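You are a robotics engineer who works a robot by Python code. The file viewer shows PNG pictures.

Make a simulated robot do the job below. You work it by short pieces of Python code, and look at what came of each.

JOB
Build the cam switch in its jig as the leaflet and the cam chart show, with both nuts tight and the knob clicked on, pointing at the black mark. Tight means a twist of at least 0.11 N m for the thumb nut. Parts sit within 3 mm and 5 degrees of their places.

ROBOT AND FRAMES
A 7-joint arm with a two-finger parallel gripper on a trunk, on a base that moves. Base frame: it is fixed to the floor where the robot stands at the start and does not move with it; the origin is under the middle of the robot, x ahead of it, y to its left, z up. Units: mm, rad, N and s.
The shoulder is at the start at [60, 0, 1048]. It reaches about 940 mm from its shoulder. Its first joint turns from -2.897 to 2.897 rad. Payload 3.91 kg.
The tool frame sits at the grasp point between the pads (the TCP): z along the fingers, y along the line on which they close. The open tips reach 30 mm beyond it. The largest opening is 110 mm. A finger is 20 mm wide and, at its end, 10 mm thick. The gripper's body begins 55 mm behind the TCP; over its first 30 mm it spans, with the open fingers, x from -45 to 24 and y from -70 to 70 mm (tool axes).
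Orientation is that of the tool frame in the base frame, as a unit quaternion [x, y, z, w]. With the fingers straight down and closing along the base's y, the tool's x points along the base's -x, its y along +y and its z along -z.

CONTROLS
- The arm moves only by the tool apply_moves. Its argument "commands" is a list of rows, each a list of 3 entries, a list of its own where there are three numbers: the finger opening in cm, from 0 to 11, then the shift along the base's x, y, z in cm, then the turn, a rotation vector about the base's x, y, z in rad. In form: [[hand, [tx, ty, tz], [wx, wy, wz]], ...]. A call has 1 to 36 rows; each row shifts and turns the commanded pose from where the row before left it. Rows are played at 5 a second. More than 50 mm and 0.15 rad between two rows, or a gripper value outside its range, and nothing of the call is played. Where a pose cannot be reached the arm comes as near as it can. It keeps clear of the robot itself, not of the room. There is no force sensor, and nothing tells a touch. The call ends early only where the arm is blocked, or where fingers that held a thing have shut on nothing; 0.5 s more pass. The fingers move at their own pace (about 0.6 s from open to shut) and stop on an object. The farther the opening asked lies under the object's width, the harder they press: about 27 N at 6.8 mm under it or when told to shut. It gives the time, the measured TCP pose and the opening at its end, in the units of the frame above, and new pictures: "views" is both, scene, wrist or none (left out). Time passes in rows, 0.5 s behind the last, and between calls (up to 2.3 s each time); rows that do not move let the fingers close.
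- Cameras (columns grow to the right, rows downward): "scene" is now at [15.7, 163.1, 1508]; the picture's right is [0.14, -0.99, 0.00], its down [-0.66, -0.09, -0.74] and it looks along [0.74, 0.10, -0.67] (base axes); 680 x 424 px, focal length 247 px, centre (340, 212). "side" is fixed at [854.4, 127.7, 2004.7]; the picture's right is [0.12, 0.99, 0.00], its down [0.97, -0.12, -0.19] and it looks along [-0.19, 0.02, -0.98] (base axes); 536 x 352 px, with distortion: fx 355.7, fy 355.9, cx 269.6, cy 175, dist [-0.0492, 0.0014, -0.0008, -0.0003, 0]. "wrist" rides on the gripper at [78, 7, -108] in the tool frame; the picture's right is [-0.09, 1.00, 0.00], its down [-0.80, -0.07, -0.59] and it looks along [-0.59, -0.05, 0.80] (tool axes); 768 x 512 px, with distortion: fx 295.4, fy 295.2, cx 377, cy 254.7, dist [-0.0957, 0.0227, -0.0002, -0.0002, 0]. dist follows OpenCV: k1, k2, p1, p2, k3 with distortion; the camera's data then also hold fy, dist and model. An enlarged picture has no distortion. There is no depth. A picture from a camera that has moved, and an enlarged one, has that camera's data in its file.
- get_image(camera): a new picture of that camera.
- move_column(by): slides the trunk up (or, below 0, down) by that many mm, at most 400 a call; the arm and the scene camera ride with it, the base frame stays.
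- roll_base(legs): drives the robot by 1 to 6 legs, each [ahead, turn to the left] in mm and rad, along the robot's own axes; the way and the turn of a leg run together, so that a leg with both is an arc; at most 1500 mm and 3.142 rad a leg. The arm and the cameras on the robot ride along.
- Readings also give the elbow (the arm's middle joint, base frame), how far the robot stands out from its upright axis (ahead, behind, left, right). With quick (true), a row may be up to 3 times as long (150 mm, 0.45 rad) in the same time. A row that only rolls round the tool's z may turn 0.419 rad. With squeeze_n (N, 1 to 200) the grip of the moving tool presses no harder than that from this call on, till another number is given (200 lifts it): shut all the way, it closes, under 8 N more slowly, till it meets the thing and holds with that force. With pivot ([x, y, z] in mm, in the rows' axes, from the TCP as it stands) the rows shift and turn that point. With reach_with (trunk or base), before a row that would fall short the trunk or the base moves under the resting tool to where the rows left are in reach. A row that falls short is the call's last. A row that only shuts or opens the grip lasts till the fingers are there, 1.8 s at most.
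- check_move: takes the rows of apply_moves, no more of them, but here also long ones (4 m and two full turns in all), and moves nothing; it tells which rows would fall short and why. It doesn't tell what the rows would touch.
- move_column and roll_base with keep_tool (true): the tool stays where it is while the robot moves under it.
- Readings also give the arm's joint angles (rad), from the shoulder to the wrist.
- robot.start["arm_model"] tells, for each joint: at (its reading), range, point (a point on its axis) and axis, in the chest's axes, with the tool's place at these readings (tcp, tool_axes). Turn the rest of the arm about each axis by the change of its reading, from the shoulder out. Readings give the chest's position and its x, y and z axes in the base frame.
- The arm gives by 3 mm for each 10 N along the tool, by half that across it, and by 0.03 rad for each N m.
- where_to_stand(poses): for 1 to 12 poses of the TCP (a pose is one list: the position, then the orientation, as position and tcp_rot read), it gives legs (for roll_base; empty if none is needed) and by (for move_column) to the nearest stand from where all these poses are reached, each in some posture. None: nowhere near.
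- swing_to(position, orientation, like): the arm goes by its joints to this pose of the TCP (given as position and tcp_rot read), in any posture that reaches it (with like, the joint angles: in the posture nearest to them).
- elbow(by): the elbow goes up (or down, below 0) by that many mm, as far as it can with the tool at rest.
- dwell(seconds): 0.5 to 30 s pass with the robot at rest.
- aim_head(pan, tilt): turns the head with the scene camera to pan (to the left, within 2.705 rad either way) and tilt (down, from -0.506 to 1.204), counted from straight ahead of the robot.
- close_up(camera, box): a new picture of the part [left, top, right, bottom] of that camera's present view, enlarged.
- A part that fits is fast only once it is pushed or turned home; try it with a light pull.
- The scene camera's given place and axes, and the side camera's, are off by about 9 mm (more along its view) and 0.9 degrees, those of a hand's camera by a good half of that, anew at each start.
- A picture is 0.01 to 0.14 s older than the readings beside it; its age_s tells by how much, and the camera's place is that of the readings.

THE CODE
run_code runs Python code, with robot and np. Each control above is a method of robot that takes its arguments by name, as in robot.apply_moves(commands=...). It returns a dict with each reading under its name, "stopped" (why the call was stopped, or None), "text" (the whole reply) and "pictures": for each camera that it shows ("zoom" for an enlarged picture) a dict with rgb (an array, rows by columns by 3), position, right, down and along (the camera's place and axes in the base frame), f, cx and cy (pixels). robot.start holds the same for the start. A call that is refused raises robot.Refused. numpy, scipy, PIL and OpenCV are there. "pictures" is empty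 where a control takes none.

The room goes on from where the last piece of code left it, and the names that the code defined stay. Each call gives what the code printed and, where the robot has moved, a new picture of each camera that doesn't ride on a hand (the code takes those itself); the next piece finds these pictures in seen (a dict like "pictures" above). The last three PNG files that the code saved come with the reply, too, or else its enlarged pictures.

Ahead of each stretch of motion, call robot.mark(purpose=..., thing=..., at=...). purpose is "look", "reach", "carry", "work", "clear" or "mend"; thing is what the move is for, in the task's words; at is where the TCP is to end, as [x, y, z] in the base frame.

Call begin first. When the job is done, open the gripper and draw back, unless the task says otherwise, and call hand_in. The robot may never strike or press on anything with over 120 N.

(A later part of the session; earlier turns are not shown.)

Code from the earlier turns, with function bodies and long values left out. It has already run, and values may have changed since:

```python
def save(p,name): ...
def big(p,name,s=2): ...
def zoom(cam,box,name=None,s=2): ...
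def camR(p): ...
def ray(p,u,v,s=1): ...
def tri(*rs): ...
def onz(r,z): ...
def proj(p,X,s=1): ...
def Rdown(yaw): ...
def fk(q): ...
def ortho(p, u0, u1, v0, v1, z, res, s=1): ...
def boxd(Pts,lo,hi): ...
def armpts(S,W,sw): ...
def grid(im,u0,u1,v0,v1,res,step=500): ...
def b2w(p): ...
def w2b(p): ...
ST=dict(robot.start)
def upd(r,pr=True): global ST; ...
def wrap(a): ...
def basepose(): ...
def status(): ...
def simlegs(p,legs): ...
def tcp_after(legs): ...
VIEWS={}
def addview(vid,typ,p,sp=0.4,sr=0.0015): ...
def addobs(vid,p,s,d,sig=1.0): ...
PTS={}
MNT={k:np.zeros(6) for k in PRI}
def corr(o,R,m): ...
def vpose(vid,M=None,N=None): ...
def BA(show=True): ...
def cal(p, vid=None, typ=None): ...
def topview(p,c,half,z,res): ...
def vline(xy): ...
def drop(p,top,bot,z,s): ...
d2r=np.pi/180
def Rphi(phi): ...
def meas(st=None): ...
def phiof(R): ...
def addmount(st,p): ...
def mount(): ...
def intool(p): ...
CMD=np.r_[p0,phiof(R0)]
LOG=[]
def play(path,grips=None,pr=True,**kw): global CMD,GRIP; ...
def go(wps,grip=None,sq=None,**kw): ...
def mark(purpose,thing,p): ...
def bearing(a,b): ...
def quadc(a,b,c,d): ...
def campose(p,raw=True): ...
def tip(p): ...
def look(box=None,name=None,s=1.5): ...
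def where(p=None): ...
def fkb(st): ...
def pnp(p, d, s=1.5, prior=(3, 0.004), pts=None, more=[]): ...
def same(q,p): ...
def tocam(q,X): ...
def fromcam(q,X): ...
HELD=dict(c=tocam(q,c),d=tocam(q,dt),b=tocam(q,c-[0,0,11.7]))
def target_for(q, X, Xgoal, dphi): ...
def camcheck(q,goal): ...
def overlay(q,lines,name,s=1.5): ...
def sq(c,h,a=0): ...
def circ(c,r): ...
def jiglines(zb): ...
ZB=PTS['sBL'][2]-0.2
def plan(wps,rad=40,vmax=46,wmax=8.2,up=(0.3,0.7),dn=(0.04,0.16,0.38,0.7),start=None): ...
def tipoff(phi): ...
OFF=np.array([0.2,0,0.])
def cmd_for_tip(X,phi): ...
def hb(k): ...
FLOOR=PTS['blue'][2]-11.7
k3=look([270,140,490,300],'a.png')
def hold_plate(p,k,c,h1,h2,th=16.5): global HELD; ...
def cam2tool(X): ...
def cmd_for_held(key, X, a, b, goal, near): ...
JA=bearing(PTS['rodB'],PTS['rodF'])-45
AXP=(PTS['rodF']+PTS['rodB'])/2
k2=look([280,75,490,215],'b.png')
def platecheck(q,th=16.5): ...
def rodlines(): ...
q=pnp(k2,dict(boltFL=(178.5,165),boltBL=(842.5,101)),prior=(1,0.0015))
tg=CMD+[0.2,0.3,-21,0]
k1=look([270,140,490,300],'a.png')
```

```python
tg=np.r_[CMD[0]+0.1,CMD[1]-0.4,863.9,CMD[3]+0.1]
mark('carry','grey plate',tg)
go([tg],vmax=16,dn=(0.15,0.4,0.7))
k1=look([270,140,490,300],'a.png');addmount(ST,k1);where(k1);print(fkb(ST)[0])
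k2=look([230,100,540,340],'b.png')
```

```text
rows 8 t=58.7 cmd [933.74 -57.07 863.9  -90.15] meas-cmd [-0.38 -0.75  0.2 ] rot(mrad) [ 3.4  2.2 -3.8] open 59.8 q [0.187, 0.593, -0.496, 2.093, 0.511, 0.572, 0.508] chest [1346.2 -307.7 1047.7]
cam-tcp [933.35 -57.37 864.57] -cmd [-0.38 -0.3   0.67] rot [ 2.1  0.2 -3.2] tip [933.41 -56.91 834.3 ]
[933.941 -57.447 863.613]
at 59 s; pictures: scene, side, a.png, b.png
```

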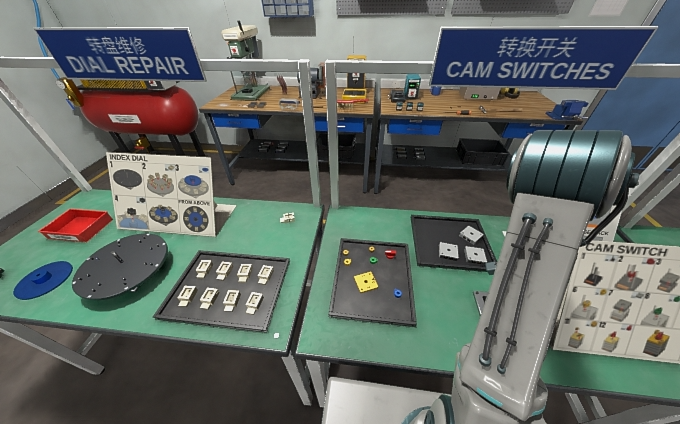

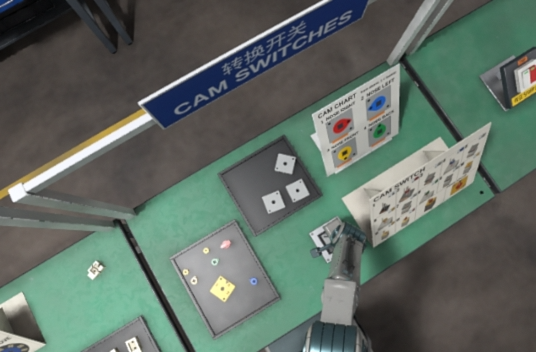

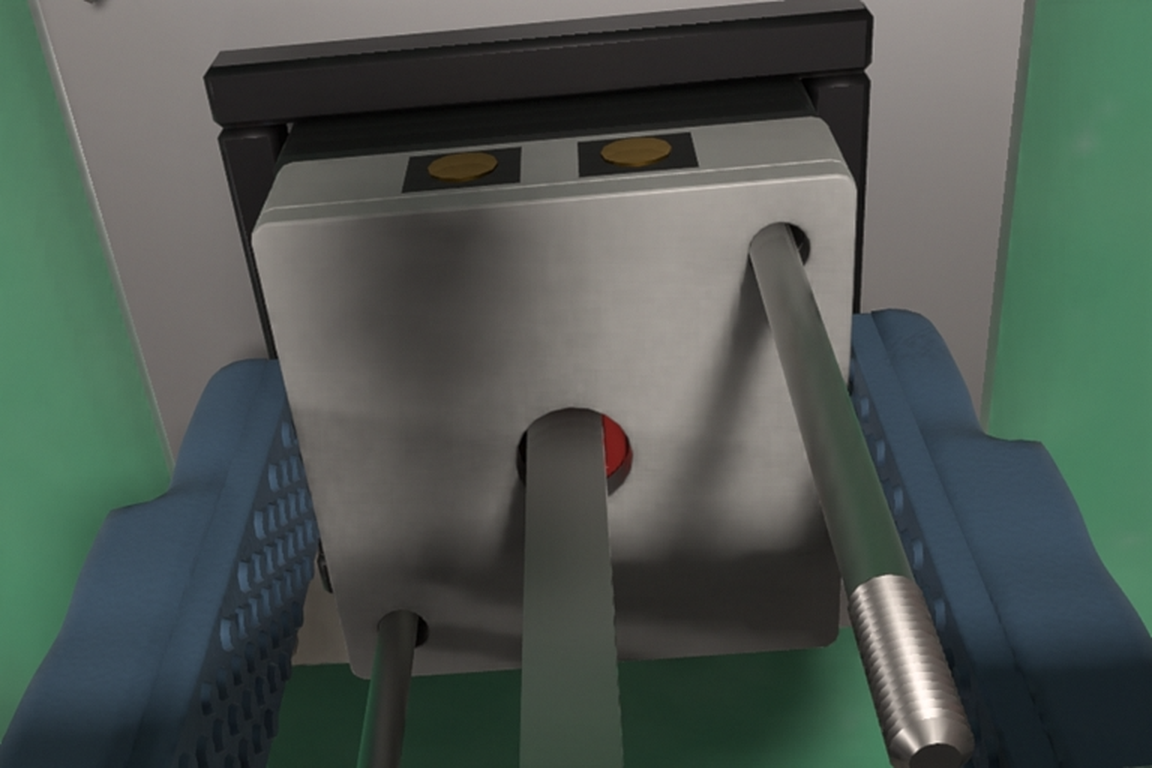

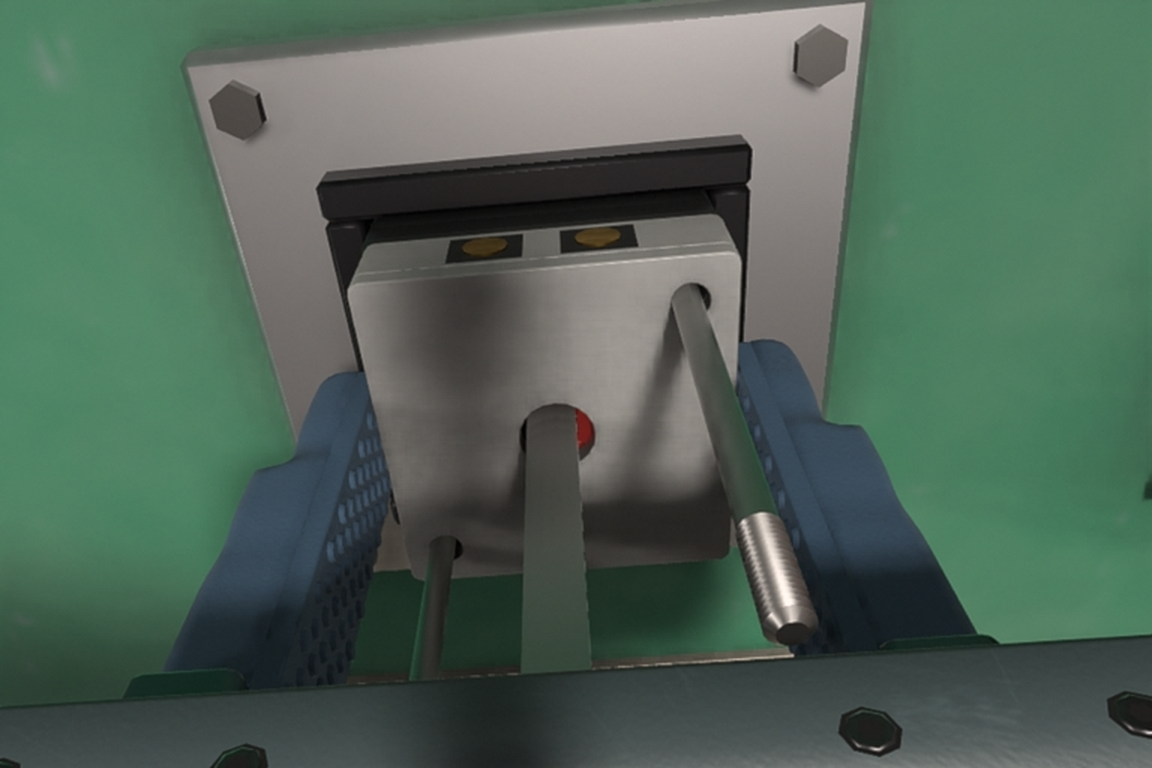

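```python
q=pnp(k2,dict(boltFL=(235,111),boltBL=(823,56)),prior=(1,0.0015));platecheck(q);print('bottom over base',fromcam(q,HELD['b'])[2]-ZB,onz(ray(q,793,633,1.5),PTS['rodB'][2])-PTS['rodB'])
mark('clear','grey plate',CMD)
play([CMD],[70])
look([270,140,490,300],'c.png')
tg=cmd_for_tip([*PTS['blue'][:2],FLOOR+3],bearing(PTS['blue'],PTS['blue_d']));print(tg)
mark('reach','blue cam',tg)
top=np.r_[CMD[:2],985,CMD[3]]
path=plan([top,tg+[0,20,80,4],tg+[0,0,35,0],tg],rad=[28,50,20])
play(path,[70 if (x[2]<965 and x[1]>-90) else 34 for x in path])
k1=look([310,170,450,280],'a.png');addmount(ST,k1);where(k1);print(fkb(ST)[0])
k2=look([130,10,560,300],'b.png')
```

```text
pnp corr [ 0.57 -0.39  1.23 -0.06  0.25  0.07] res 0.4
holeB-rod [ -0.93   0.42 -89.3 ] holeF-rod [ -0.96   0.25 -89.28] angle err -0.08 tilt [0.9 0.1] tip-cmd [ -0.91   0.62 -30.81]
bottom over base -0.43454718109023815 [-0.191 -0.323  0.   ]
rows 1 t=59.3 cmd [933.74 -57.07 863.9  -90.15] meas-cmd [-0.63  0.14 -0.6 ] rot(mrad) [ 3.4  2.2 -3.8] open 69.3 q [0.188, 0.595, -0.494, 2.094, 0.513, 0.569, 0.506] chest [1346.2 -307.7 1047.6]
[ 912.943 -347.72   835.304 -146.446]
rows 15 t=62.8 cmd [ 912.94 -347.72  835.3  -146.45] meas-cmd [ 1.12 -0.79 -0.5 ] rot(mrad) [-0.2  2.  -3.6] open 33.6 q [-0.613, 0.597, -0.559, 2.285, 0.764, 0.445, 1.96] chest [1346.2 -307.8 1047.7]
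cam-tcp [ 913.59 -347.67  835.06] -cmd [ 0.64  0.05 -0.24] rot [ 1.   1.1 -3. ] tip [ 913.88 -347.41  804.81]
[ 914.84  -347.469  835.479]
at 63 s; pictures: scene, side, c.png, a.png, b.png
```

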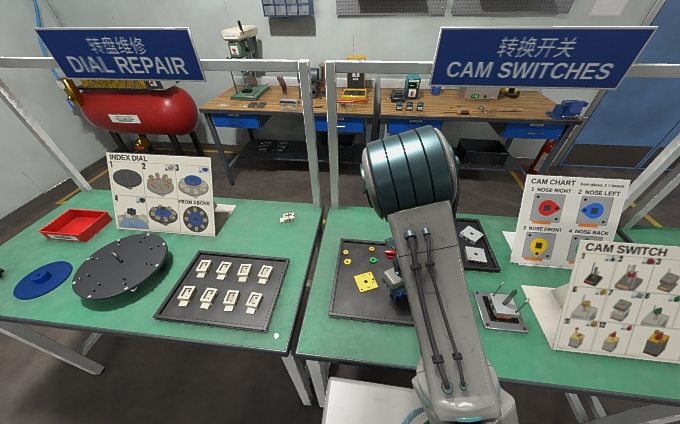

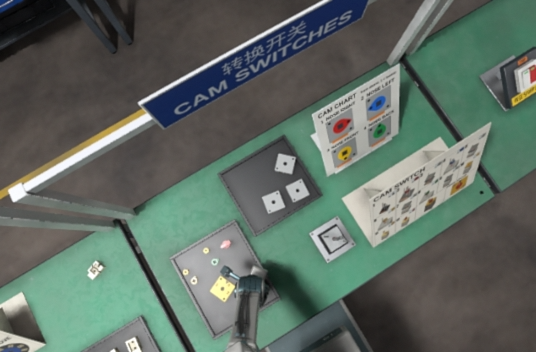

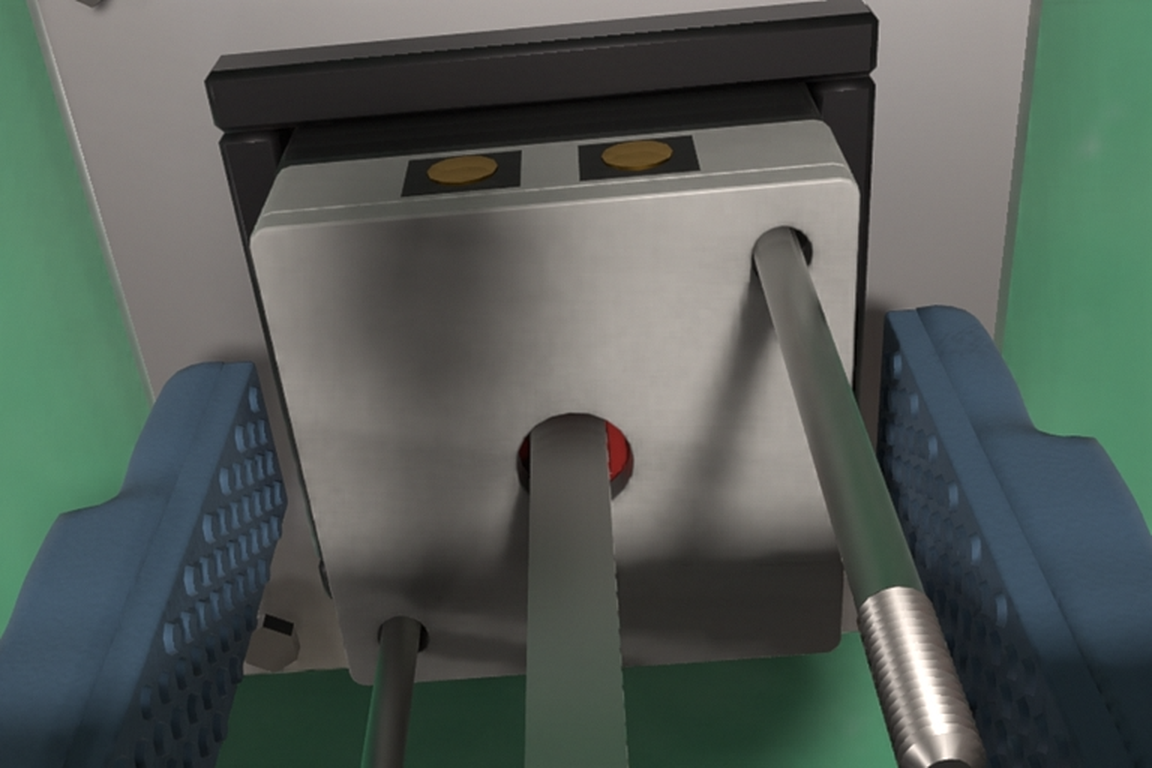

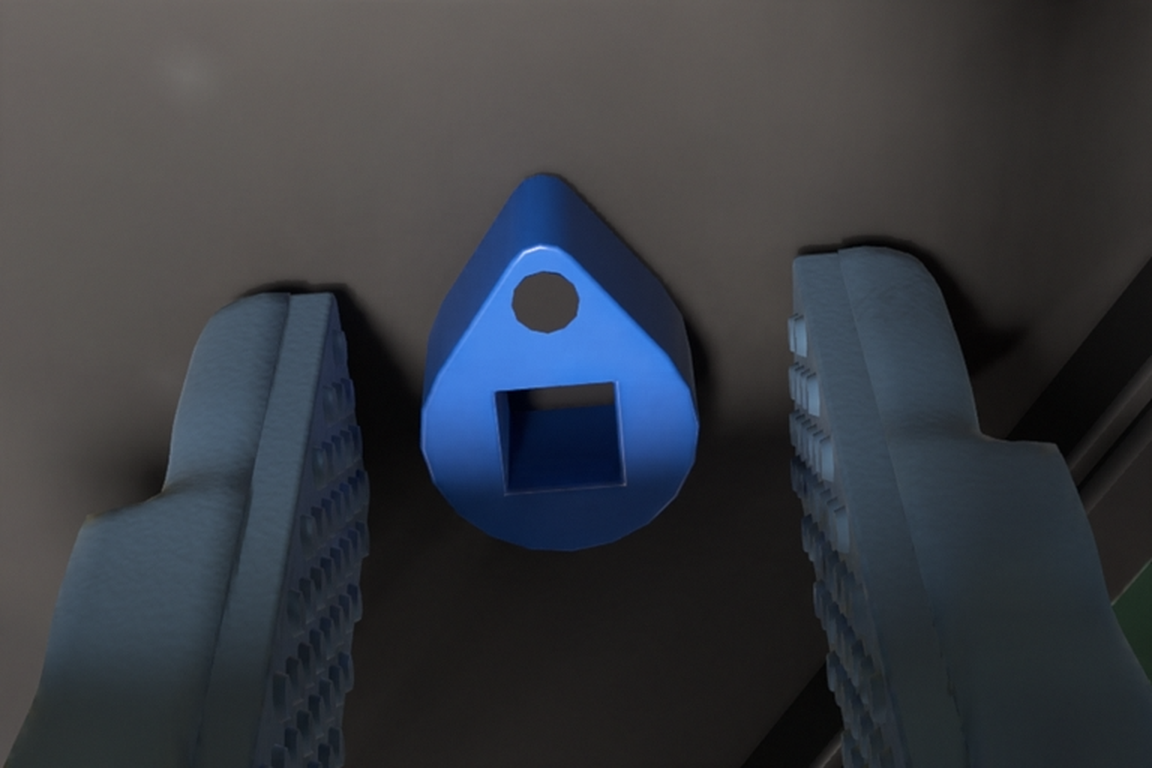

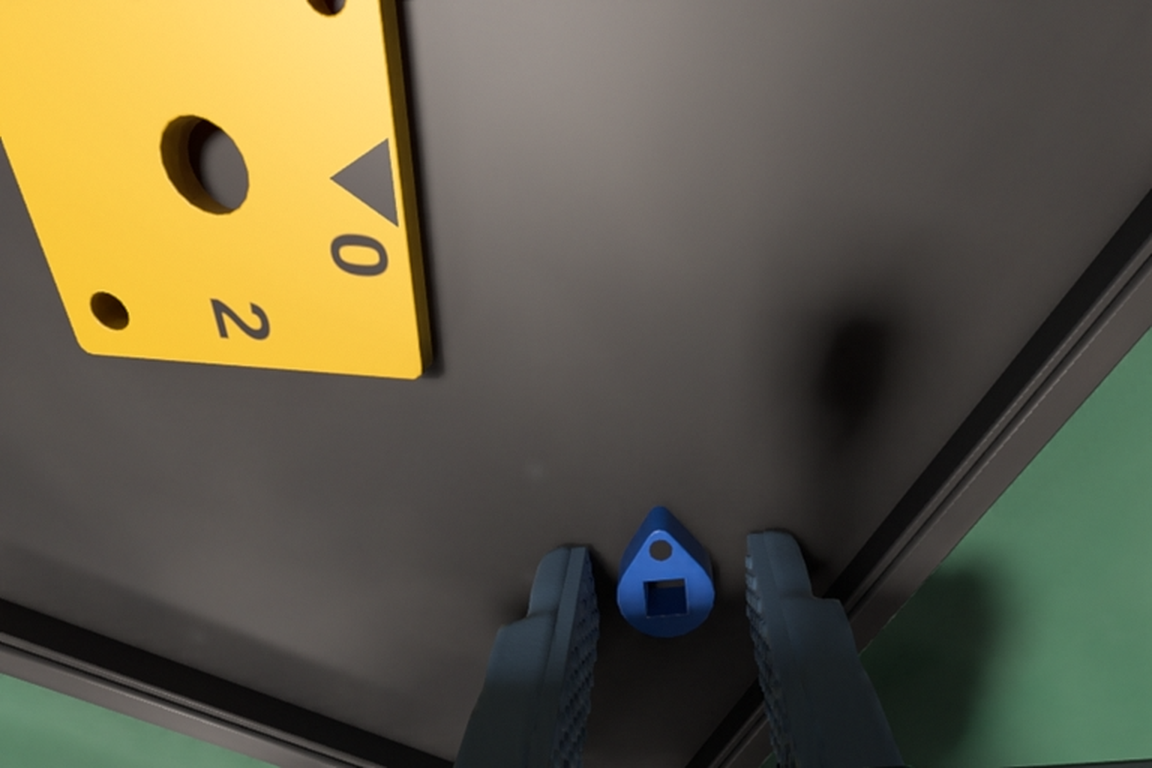

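```python
addview('W6','wrist',k1,0.7,0.0015)
addobs('W6',k1,1.5,dict(blue=quadc((495,392),(615,381),(624,485),(504,494)),blue_d=(545.5,302)))
addobs('W6',k2,1.5,dict(face=(205,164.5),face_2=(109.5,311)))
for v in('W0','W1','W2','W3','W4','W5'): VIEWS[v].update(sp=0.7,sr=0.0015)
BA(False);FLOOR=PTS['blue'][2]-11.7;ZB=PTS['sBL'][2]-0.2;AXP=(PTS['rodF']+PTS['rodB'])/2;JA=bearing(PTS['rodB'],PTS['rodF'])-45
q=cal(k1,'W6');print(tip(q)-PTS['blue'],tip(q)-CMD[:3],MNT['wrist'],AXP,Rphi(0).T@tipoff(0))
mark('reach','blue cam',CMD)
play([CMD],[0])
k3=look([310,170,450,280],'a.png');addmount(ST,k3);where(k3)
k4=look([130,10,560,300],'b.png')
sj=zoom('scene',[465,276,545,336],'c.png',1.6)
```

```text
[-0.077  1.196 -8.67 ] [  0.237   0.955 -30.482] [-2.553 -1.869 -1.946  0.01   0.008 -0.002] [933.538 -56.322 914.374] [-0.119  0.44  30.369]
rows 1 t=63.3 cmd [ 912.94 -347.72  835.3  -146.45] meas-cmd [ 1.03 -0.98 -0.7 ] rot(mrad) [-0.2  2.  -3.6] open 19.6 q [-0.613, 0.599, -0.559, 2.285, 0.764, 0.445, 1.96] chest [1346.2 -307.8 1047.7]
cam-tcp [ 913.62 -347.94  834.84] -cmd [ 0.67 -0.22 -0.46] rot [ 1.   1.2 -3. ] tip [ 913.42 -347.42  804.49]
at 63 s; pictures: scene, side, a.png, b.png, c.png
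```

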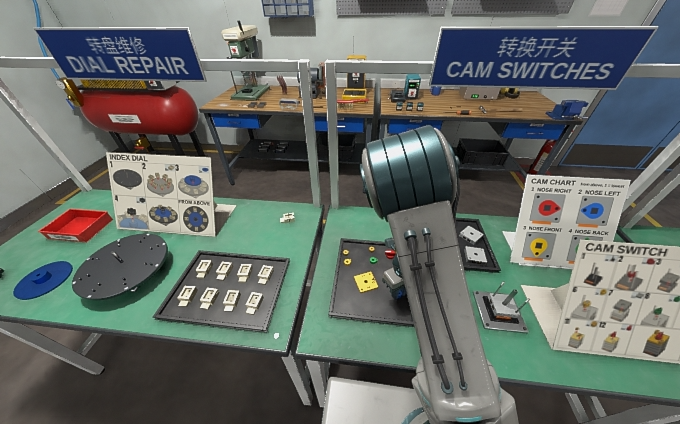

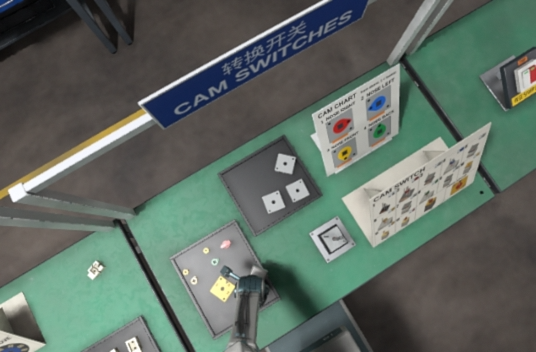

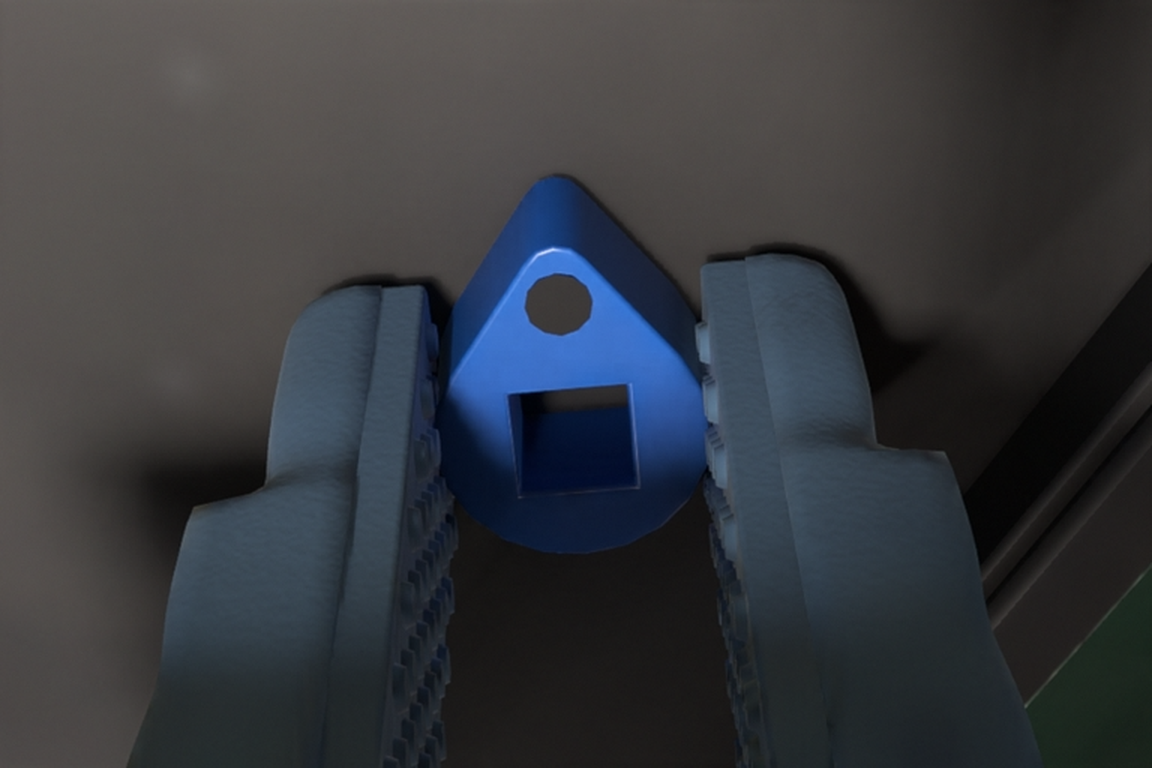

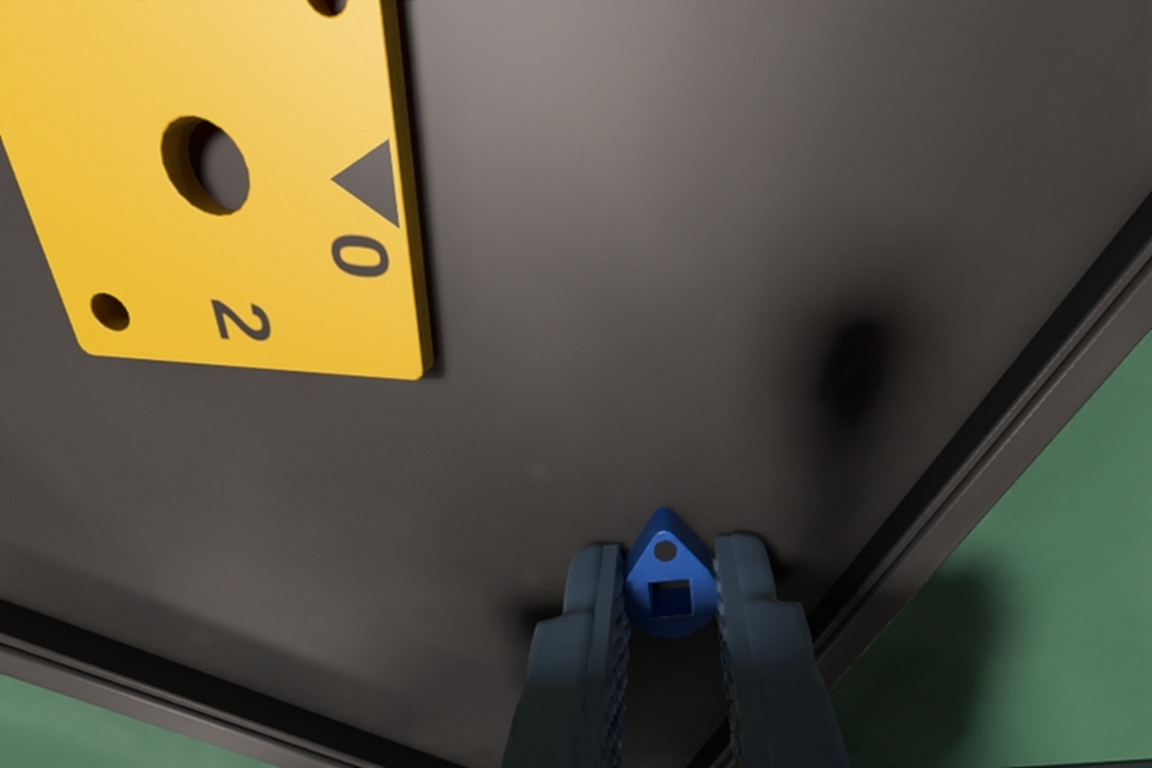

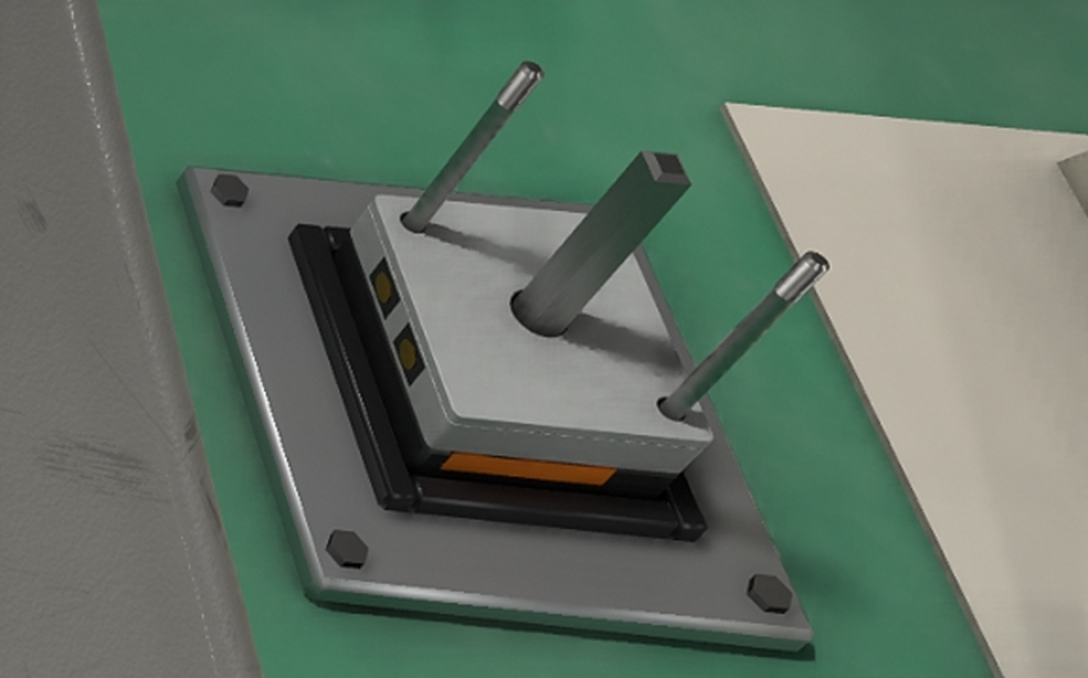

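```python
def hold_cam(q,cs,dot):
    global HELD
    zt=PTS['blue'][2]
    cn=np.array([onz(ray(q,*c,1.5),zt) for c in cs]);c=cn.mean(0);dt=onz(ray(q,*dot,1.5),zt)
    print('c',c,'nose',bearing(c,dt),'sides',np.linalg.norm(np.roll(cn,1,0)-cn,axis=1),'dot',np.linalg.norm(dt-c),'tip-part',tip(q)-c)
    HELD=dict(c=tocam(q,c),d=tocam(q,dt),b=tocam(q,c-[0,0,11.7]))
q=pnp(k4,dict(face=(205.7,165.7),face_2=(110,312)),prior=(0.5,0.001))
hold_cam(same(q,k3),[(508,395),(629,383),(638,487),(518,497)],(558.5,304.5))
cW4=[l[0] for l in LOG if abs(l[0][2]-933.49)<0.05][0]
q4=cal(k1,'W4');print('off at jig',tip(q4)-cW4[:3]-tipoff(cW4[3]))
OFF=np.array([0.1,0.3,-0.1])
tg=cmd_for_held('b',np.r_[AXP[:2],PTS['shaft'][2]+4.5],'c','d',-90+JA,-90);print(tg)
mark('carry','blue cam',tg)
go([CMD+[0,0,75,0],tg+[-3,-60,30,-3],tg+[0,0,24,0],tg],rad=[50,40,20])
k1=look([310,170,450,280],'a.png');addmount(ST,k1);where(k1)
k2=look([250,70,520,290],'b.png')
```

```text
pnp corr [ 0.2  -0.02  0.17 -0.03  0.17  0.05] res 0.2
c [ 912.978 -347.433  813.493] nose -145.7600546454075 sides [8.978 8.935 9.111 9.158] dot 11.507977944497773 tip-part [ 0.409  0.259 -9.145]
off at jig [ 0.203 -0.495 -0.433]
[933.949 -56.277 950.484 -90.955]
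rows 13 t=66.4 cmd [933.95 -56.28 950.48 -90.95] meas-cmd [ 0.17 -1.33 -0.38] rot(mrad) [ 2.8 -0.6 -1.5] open 19.6 q [0.059, 0.435, -0.651, 2.047, 0.372, 0.775, 0.634] chest [1346.2 -307.7 1047.7]
cam-tcp [934.22 -56.75 949.45] -cmd [ 0.27 -0.47 -1.03] rot [ 2.6 -2.5 -3.3] tip [933.81 -56.47 919.06]
at 66 s; pictures: scene, side, a.png, b.png
```

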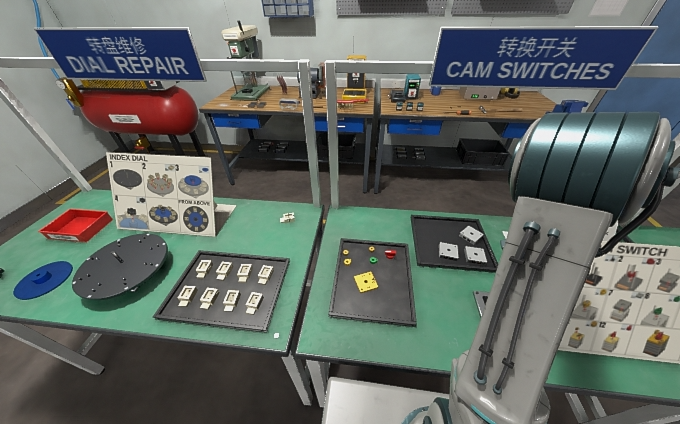

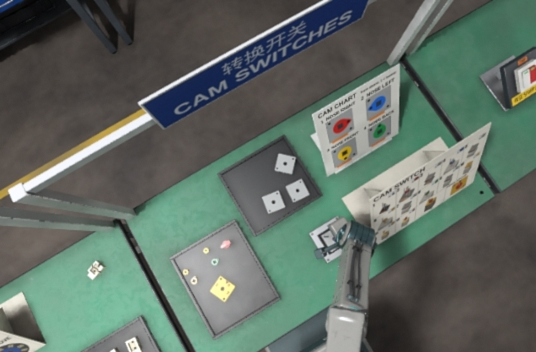

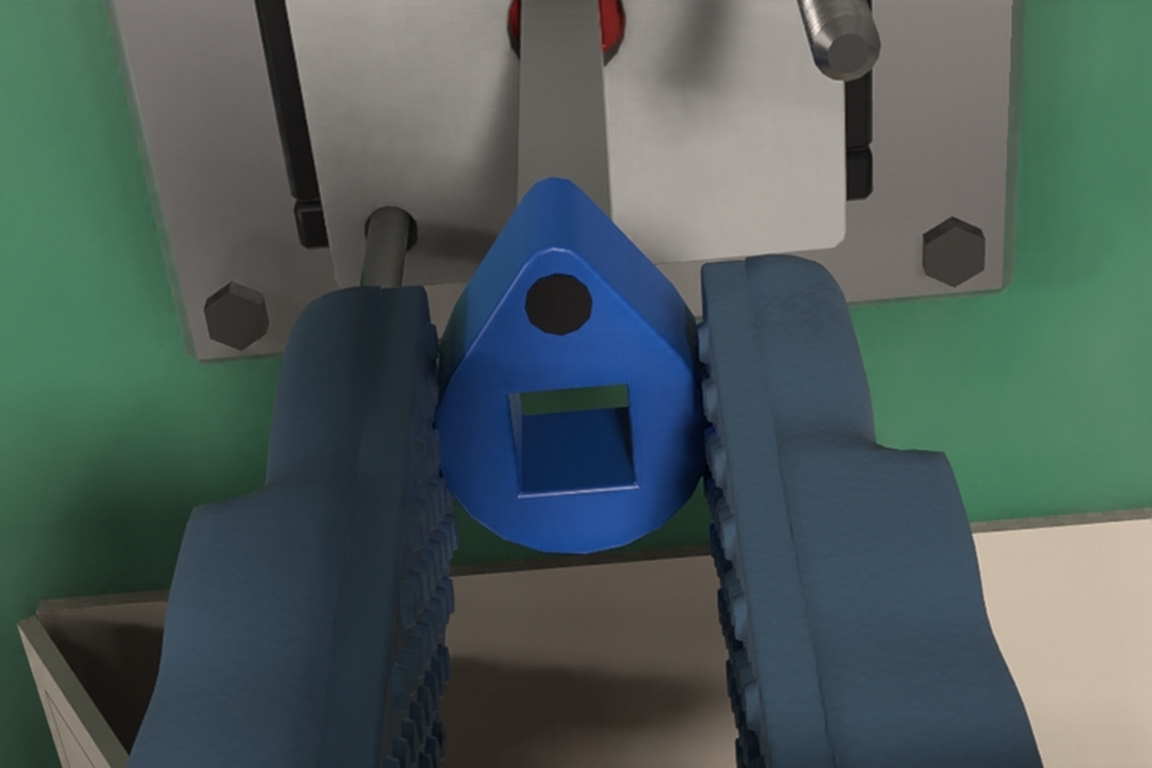

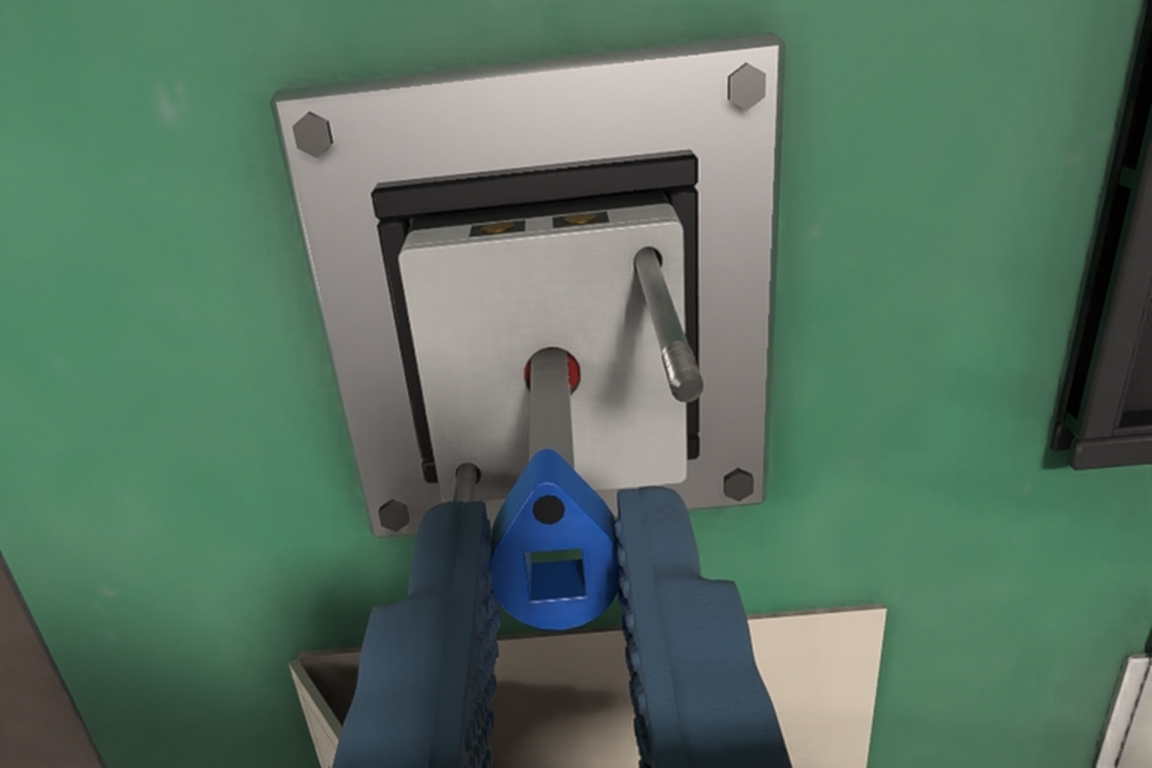

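```python
q=pnp(k1,dict(boltFR=(237,320),boltBR=(954,257.5)),more=[(k2,dict(boltFL=(311.5,135),boltBL=(748,86.5)))],prior=(1,0.0015))
e=camcheck(q,-90);sh=onz(ray(q,847.5,53,1.5),PTS['rodB'][2])-PTS['rodB'];print('base shift',sh,'off',tip(q)-CMD[:3]-tipoff(CMD[3]))
overlay(q,jiglines(ZB+16.5)+rodlines()+[(sq(fromcam(q,HELD[k]),4.45),(255,255,0)) for k in 'cb'],'a.png')
```

```text
pnp corr [ 0.7   0.36  0.15 -0.4   0.93 -0.89] res 0.8
bottom-shaft [-0.51 -0.04  3.65] top-shaft [-0.56 -0.08 15.35] rodmid-shaft [0.01 0.08 1.4 ] angle err -0.12 tip-cmd [ -0.93   0.31 -31.3 ]
base shift [-0.443 -0.14   0.   ] off [-0.44   0.119 -0.904]
at 66 s; pictures: a.png
```

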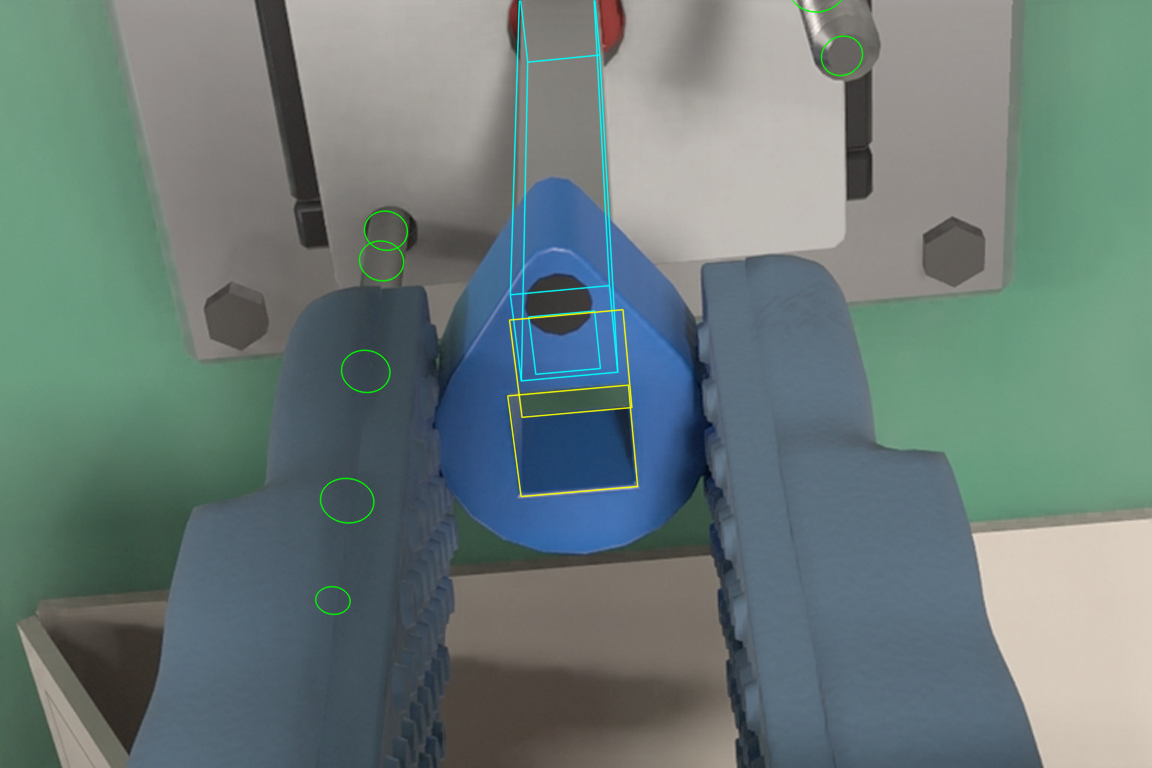

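```python
def slide(tg,vmax=16,lead=(2.5,3,3.5,6,10),tail=(7,2.5)):
    D=CMD[2]-tg[2];st=list(lead);rest=D-sum(lead)-sum(tail)
    if rest>0:
        n=int(np.ceil(rest/vmax));st+=[rest/n]*n
    st=np.array(st+list(tail),float);st*=D/st.sum()
    return play([np.r_[tg[:2],CMD[2]-z,tg[3]] for z in np.cumsum(st)])
tg=CMD+[0,0,ZB+16.8-(PTS['shaft'][2]+4.2),0.1]
mark('carry','blue cam',tg)
slide(tg)
k1=look([310,170,450,280],'a.png');addmount(ST,k1);where(k1)
k2=look([230,100,540,340],'b.png')
```

```text
rows 10 t=68.6 cmd [933.95 -56.28 875.3  -90.85] meas-cmd [ 0.55 -0.73  0.4 ] rot(mrad) [ 0.   0.  -3.2] open 19.6 q [0.159, 0.574, -0.534, 2.089, 0.506, 0.607, 0.52] chest [1346.4 -307.9 1047.8]
cam-tcp [935.15 -56.31 876.68] -cmd [ 1.2  -0.03  1.38] rot [-1.1  0.4 -2.6] tip [934.69 -56.1  846.35]
at 69 s; pictures: scene, side, a.png, b.png
```

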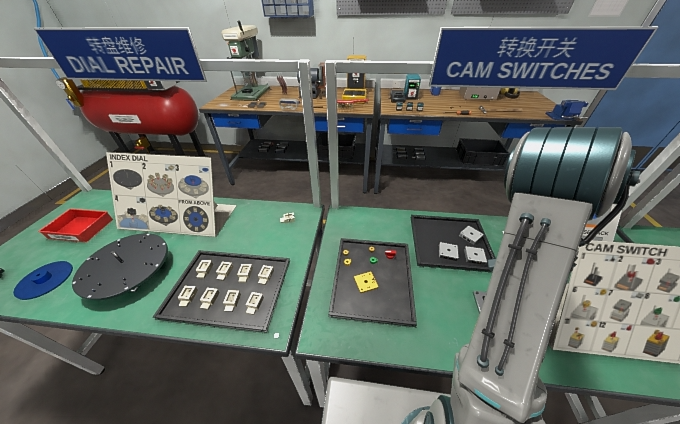

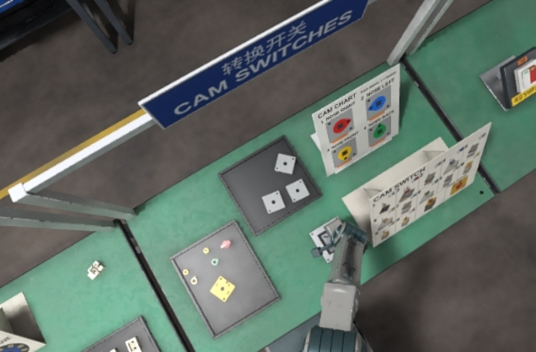

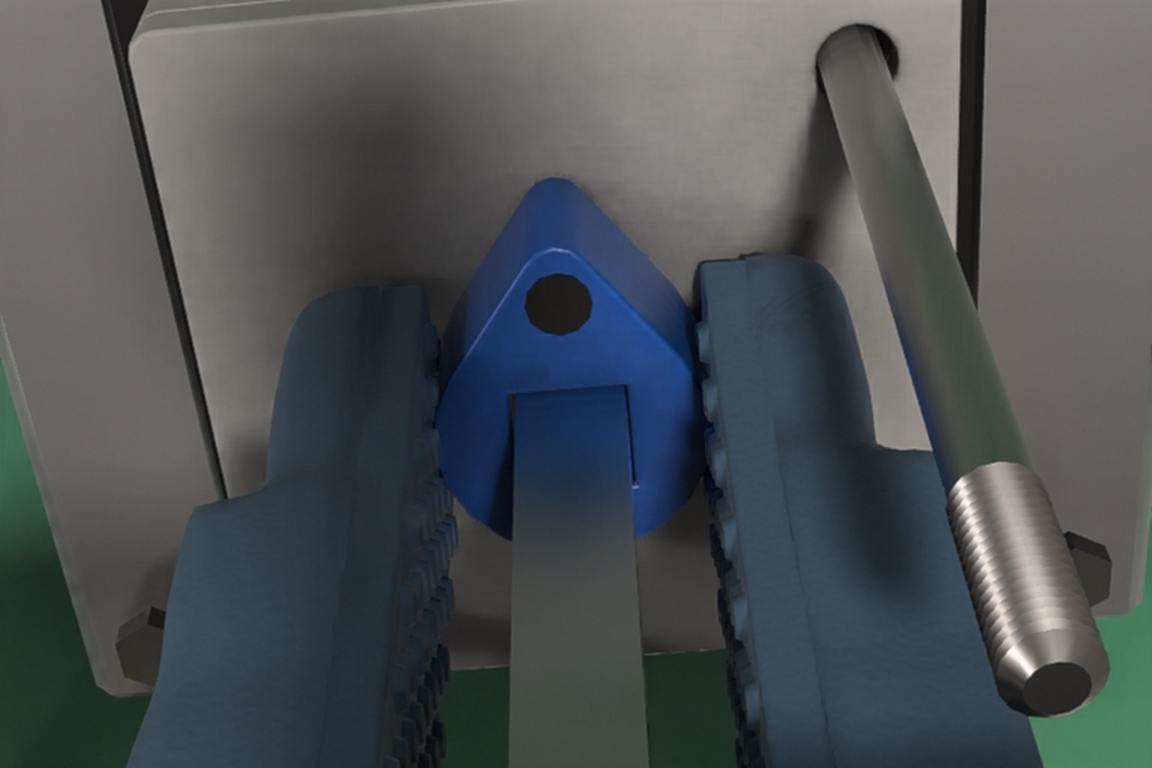

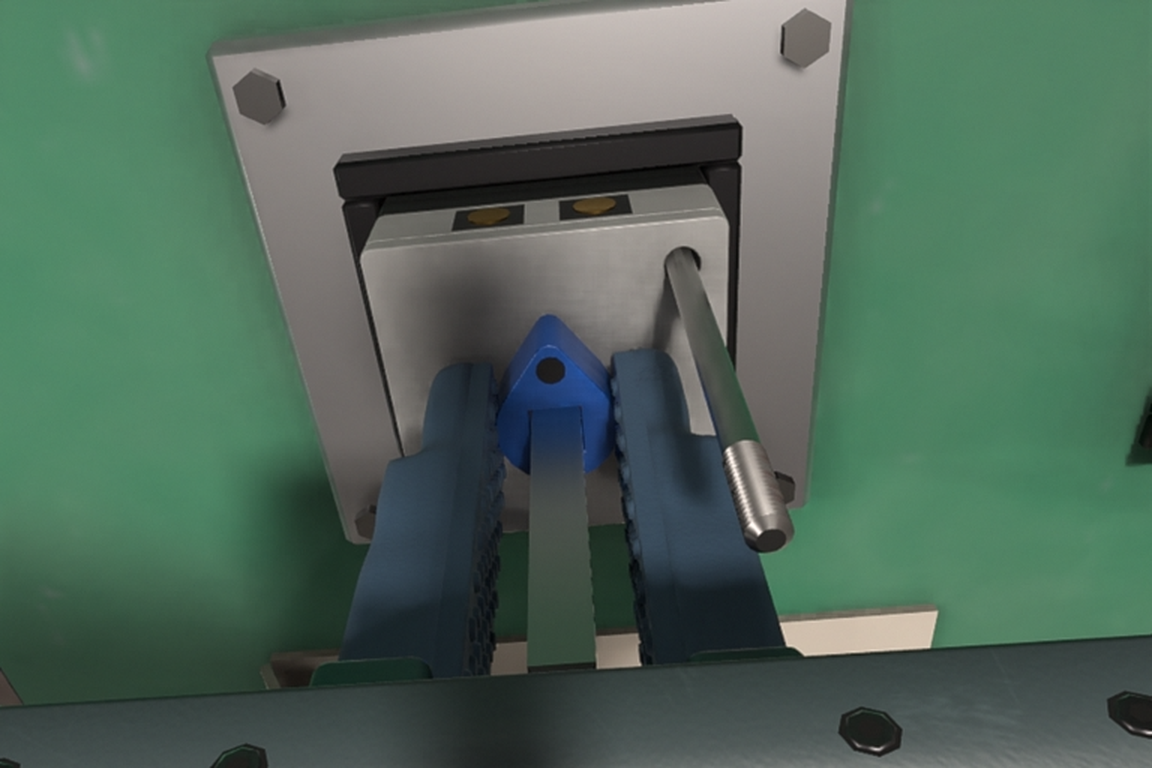

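```python
mark('clear','blue cam',CMD)
play([CMD],[30])
look([310,170,450,280],'c.png')
OFF=np.array([0.,0.1,-0.3])
tg=cmd_for_tip([*PTS['pB'][:2],FLOOR+7],hb('pB')-135);print(tg)
mark('reach','grey plate',tg)
top=np.r_[CMD[:2],985,CMD[3]]
path=plan([top,tg+[20,0,75,-3],tg+[0,0,40,0],tg],rad=[28,50,20])
play(path,[30 if (x[2]<955 and x[0]>900) else 69 for x in path])
k1=look([270,140,490,300],'a.png');addmount(ST,k1);where(k1)
sj=zoom('scene',[465,276,545,336],'b.png',1.2)
```

```text
rows 1 t=69.2 cmd [933.95 -56.28 875.3  -90.85] meas-cmd [ 0.33 -1.95 -0.2 ] rot(mrad) [-3.4 -2.1 -3.2] open 29.8 q [0.161, 0.574, -0.531, 2.091, 0.508, 0.604, 0.518] chest [1346.2 -307.7 1047.7]
[636.441 -56.637 839.426 -44.982]
rows 14 t=72.4 cmd [636.44 -56.64 839.43 -44.98] meas-cmd [ 1.36 -1.4  -0.03] rot(mrad) [-1.1 -1.6 -3.1] open 68.6 q [0.213, 1.182, -0.342, 0.867, 0.351, 1.138, 0.267] chest [1346.  -307.6 1047.3]
cam-tcp [637.36 -57.43 839.14] -cmd [ 0.91 -0.79 -0.29] rot [-3.1  0.9 -2.7] tip [636.81 -57.65 808.79]
at 72 s; pictures: scene, side, c.png, a.png, b.png
```

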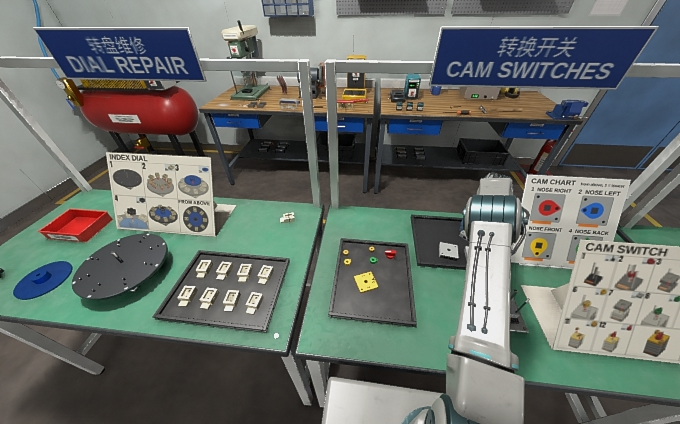

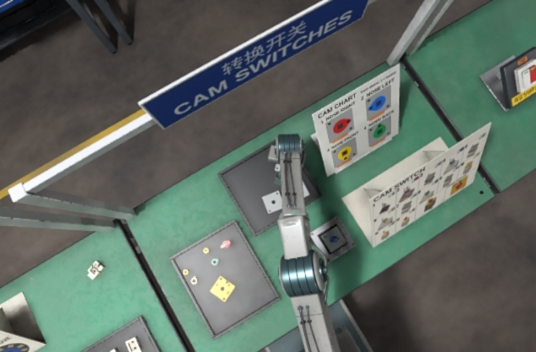

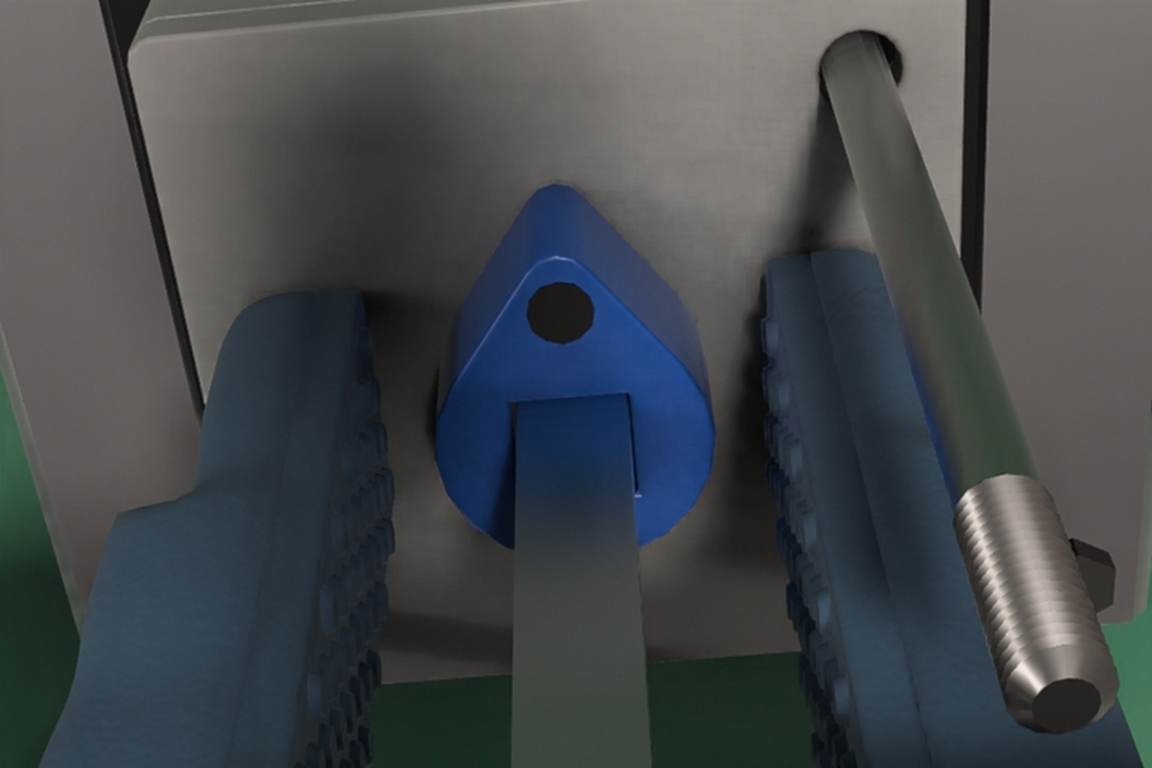

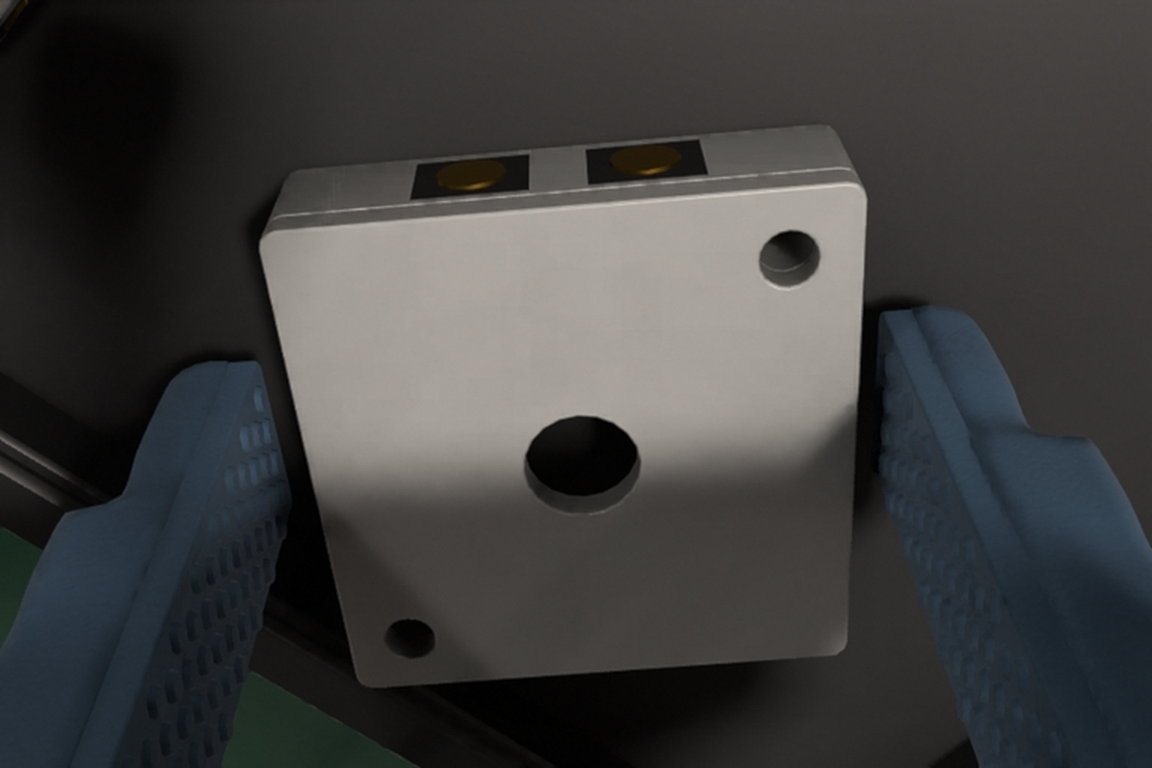

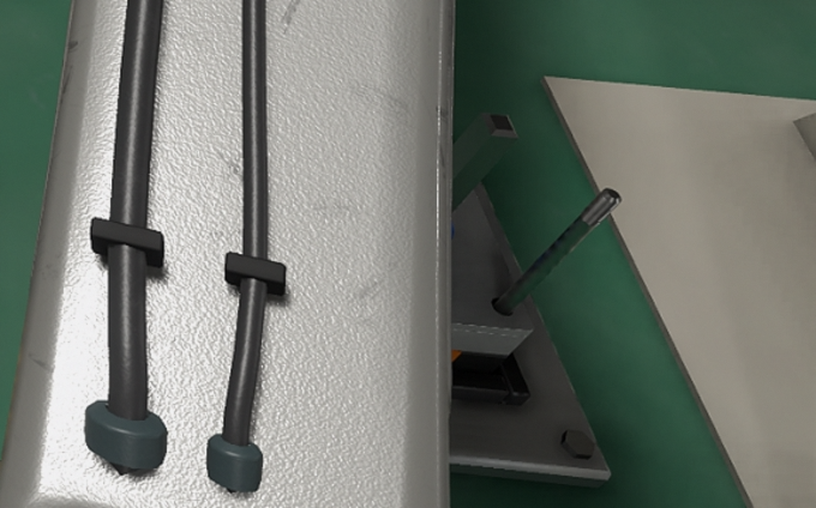

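```python
addview('W7','wrist',k1,0.7,0.0015)
addobs('W7',k1,1.5,dict(pB=(582.5,465.5),pB_1=(789.5,259.5),pB_2=(410,638)))
q=pnp(k1,dict(pB=(582.5,465.5),pB_1=(789.5,259.5),pB_2=(410,638)),prior=(1,0.0015));print(tip(q)-PTS['pB'],'off',tip(q)-CMD[:3]-tipoff(CMD[3]))
mark('reach','grey plate',CMD)
play([CMD],[0])
k3=look([270,140,490,300],'a.png');addmount(ST,k3);where(k3)
```

```text
pnp corr [-0.78 -0.03  0.16 -0.   -0.16 -0.17] res 0.6
[ 1.43  -0.373 -9.742] off [ 1.461 -0.305 -0.435]
rows 1 t=73.3 cmd [636.44 -56.64 839.43 -44.98] meas-cmd [ 1.88 -0.98 -0.53] rot(mrad) [-1.1 -1.6 -3.1] open 60.0 q [0.213, 1.183, -0.342, 0.866, 0.351, 1.141, 0.269] chest [1346.1 -307.7 1047.3]
cam-tcp [637.73 -57.27 839.1 ] -cmd [ 1.29 -0.64 -0.32] rot [-2.  -1.  -2.8] tip [637.21 -57.44 808.76]
at 73 s; pictures: scene, side, a.png
```

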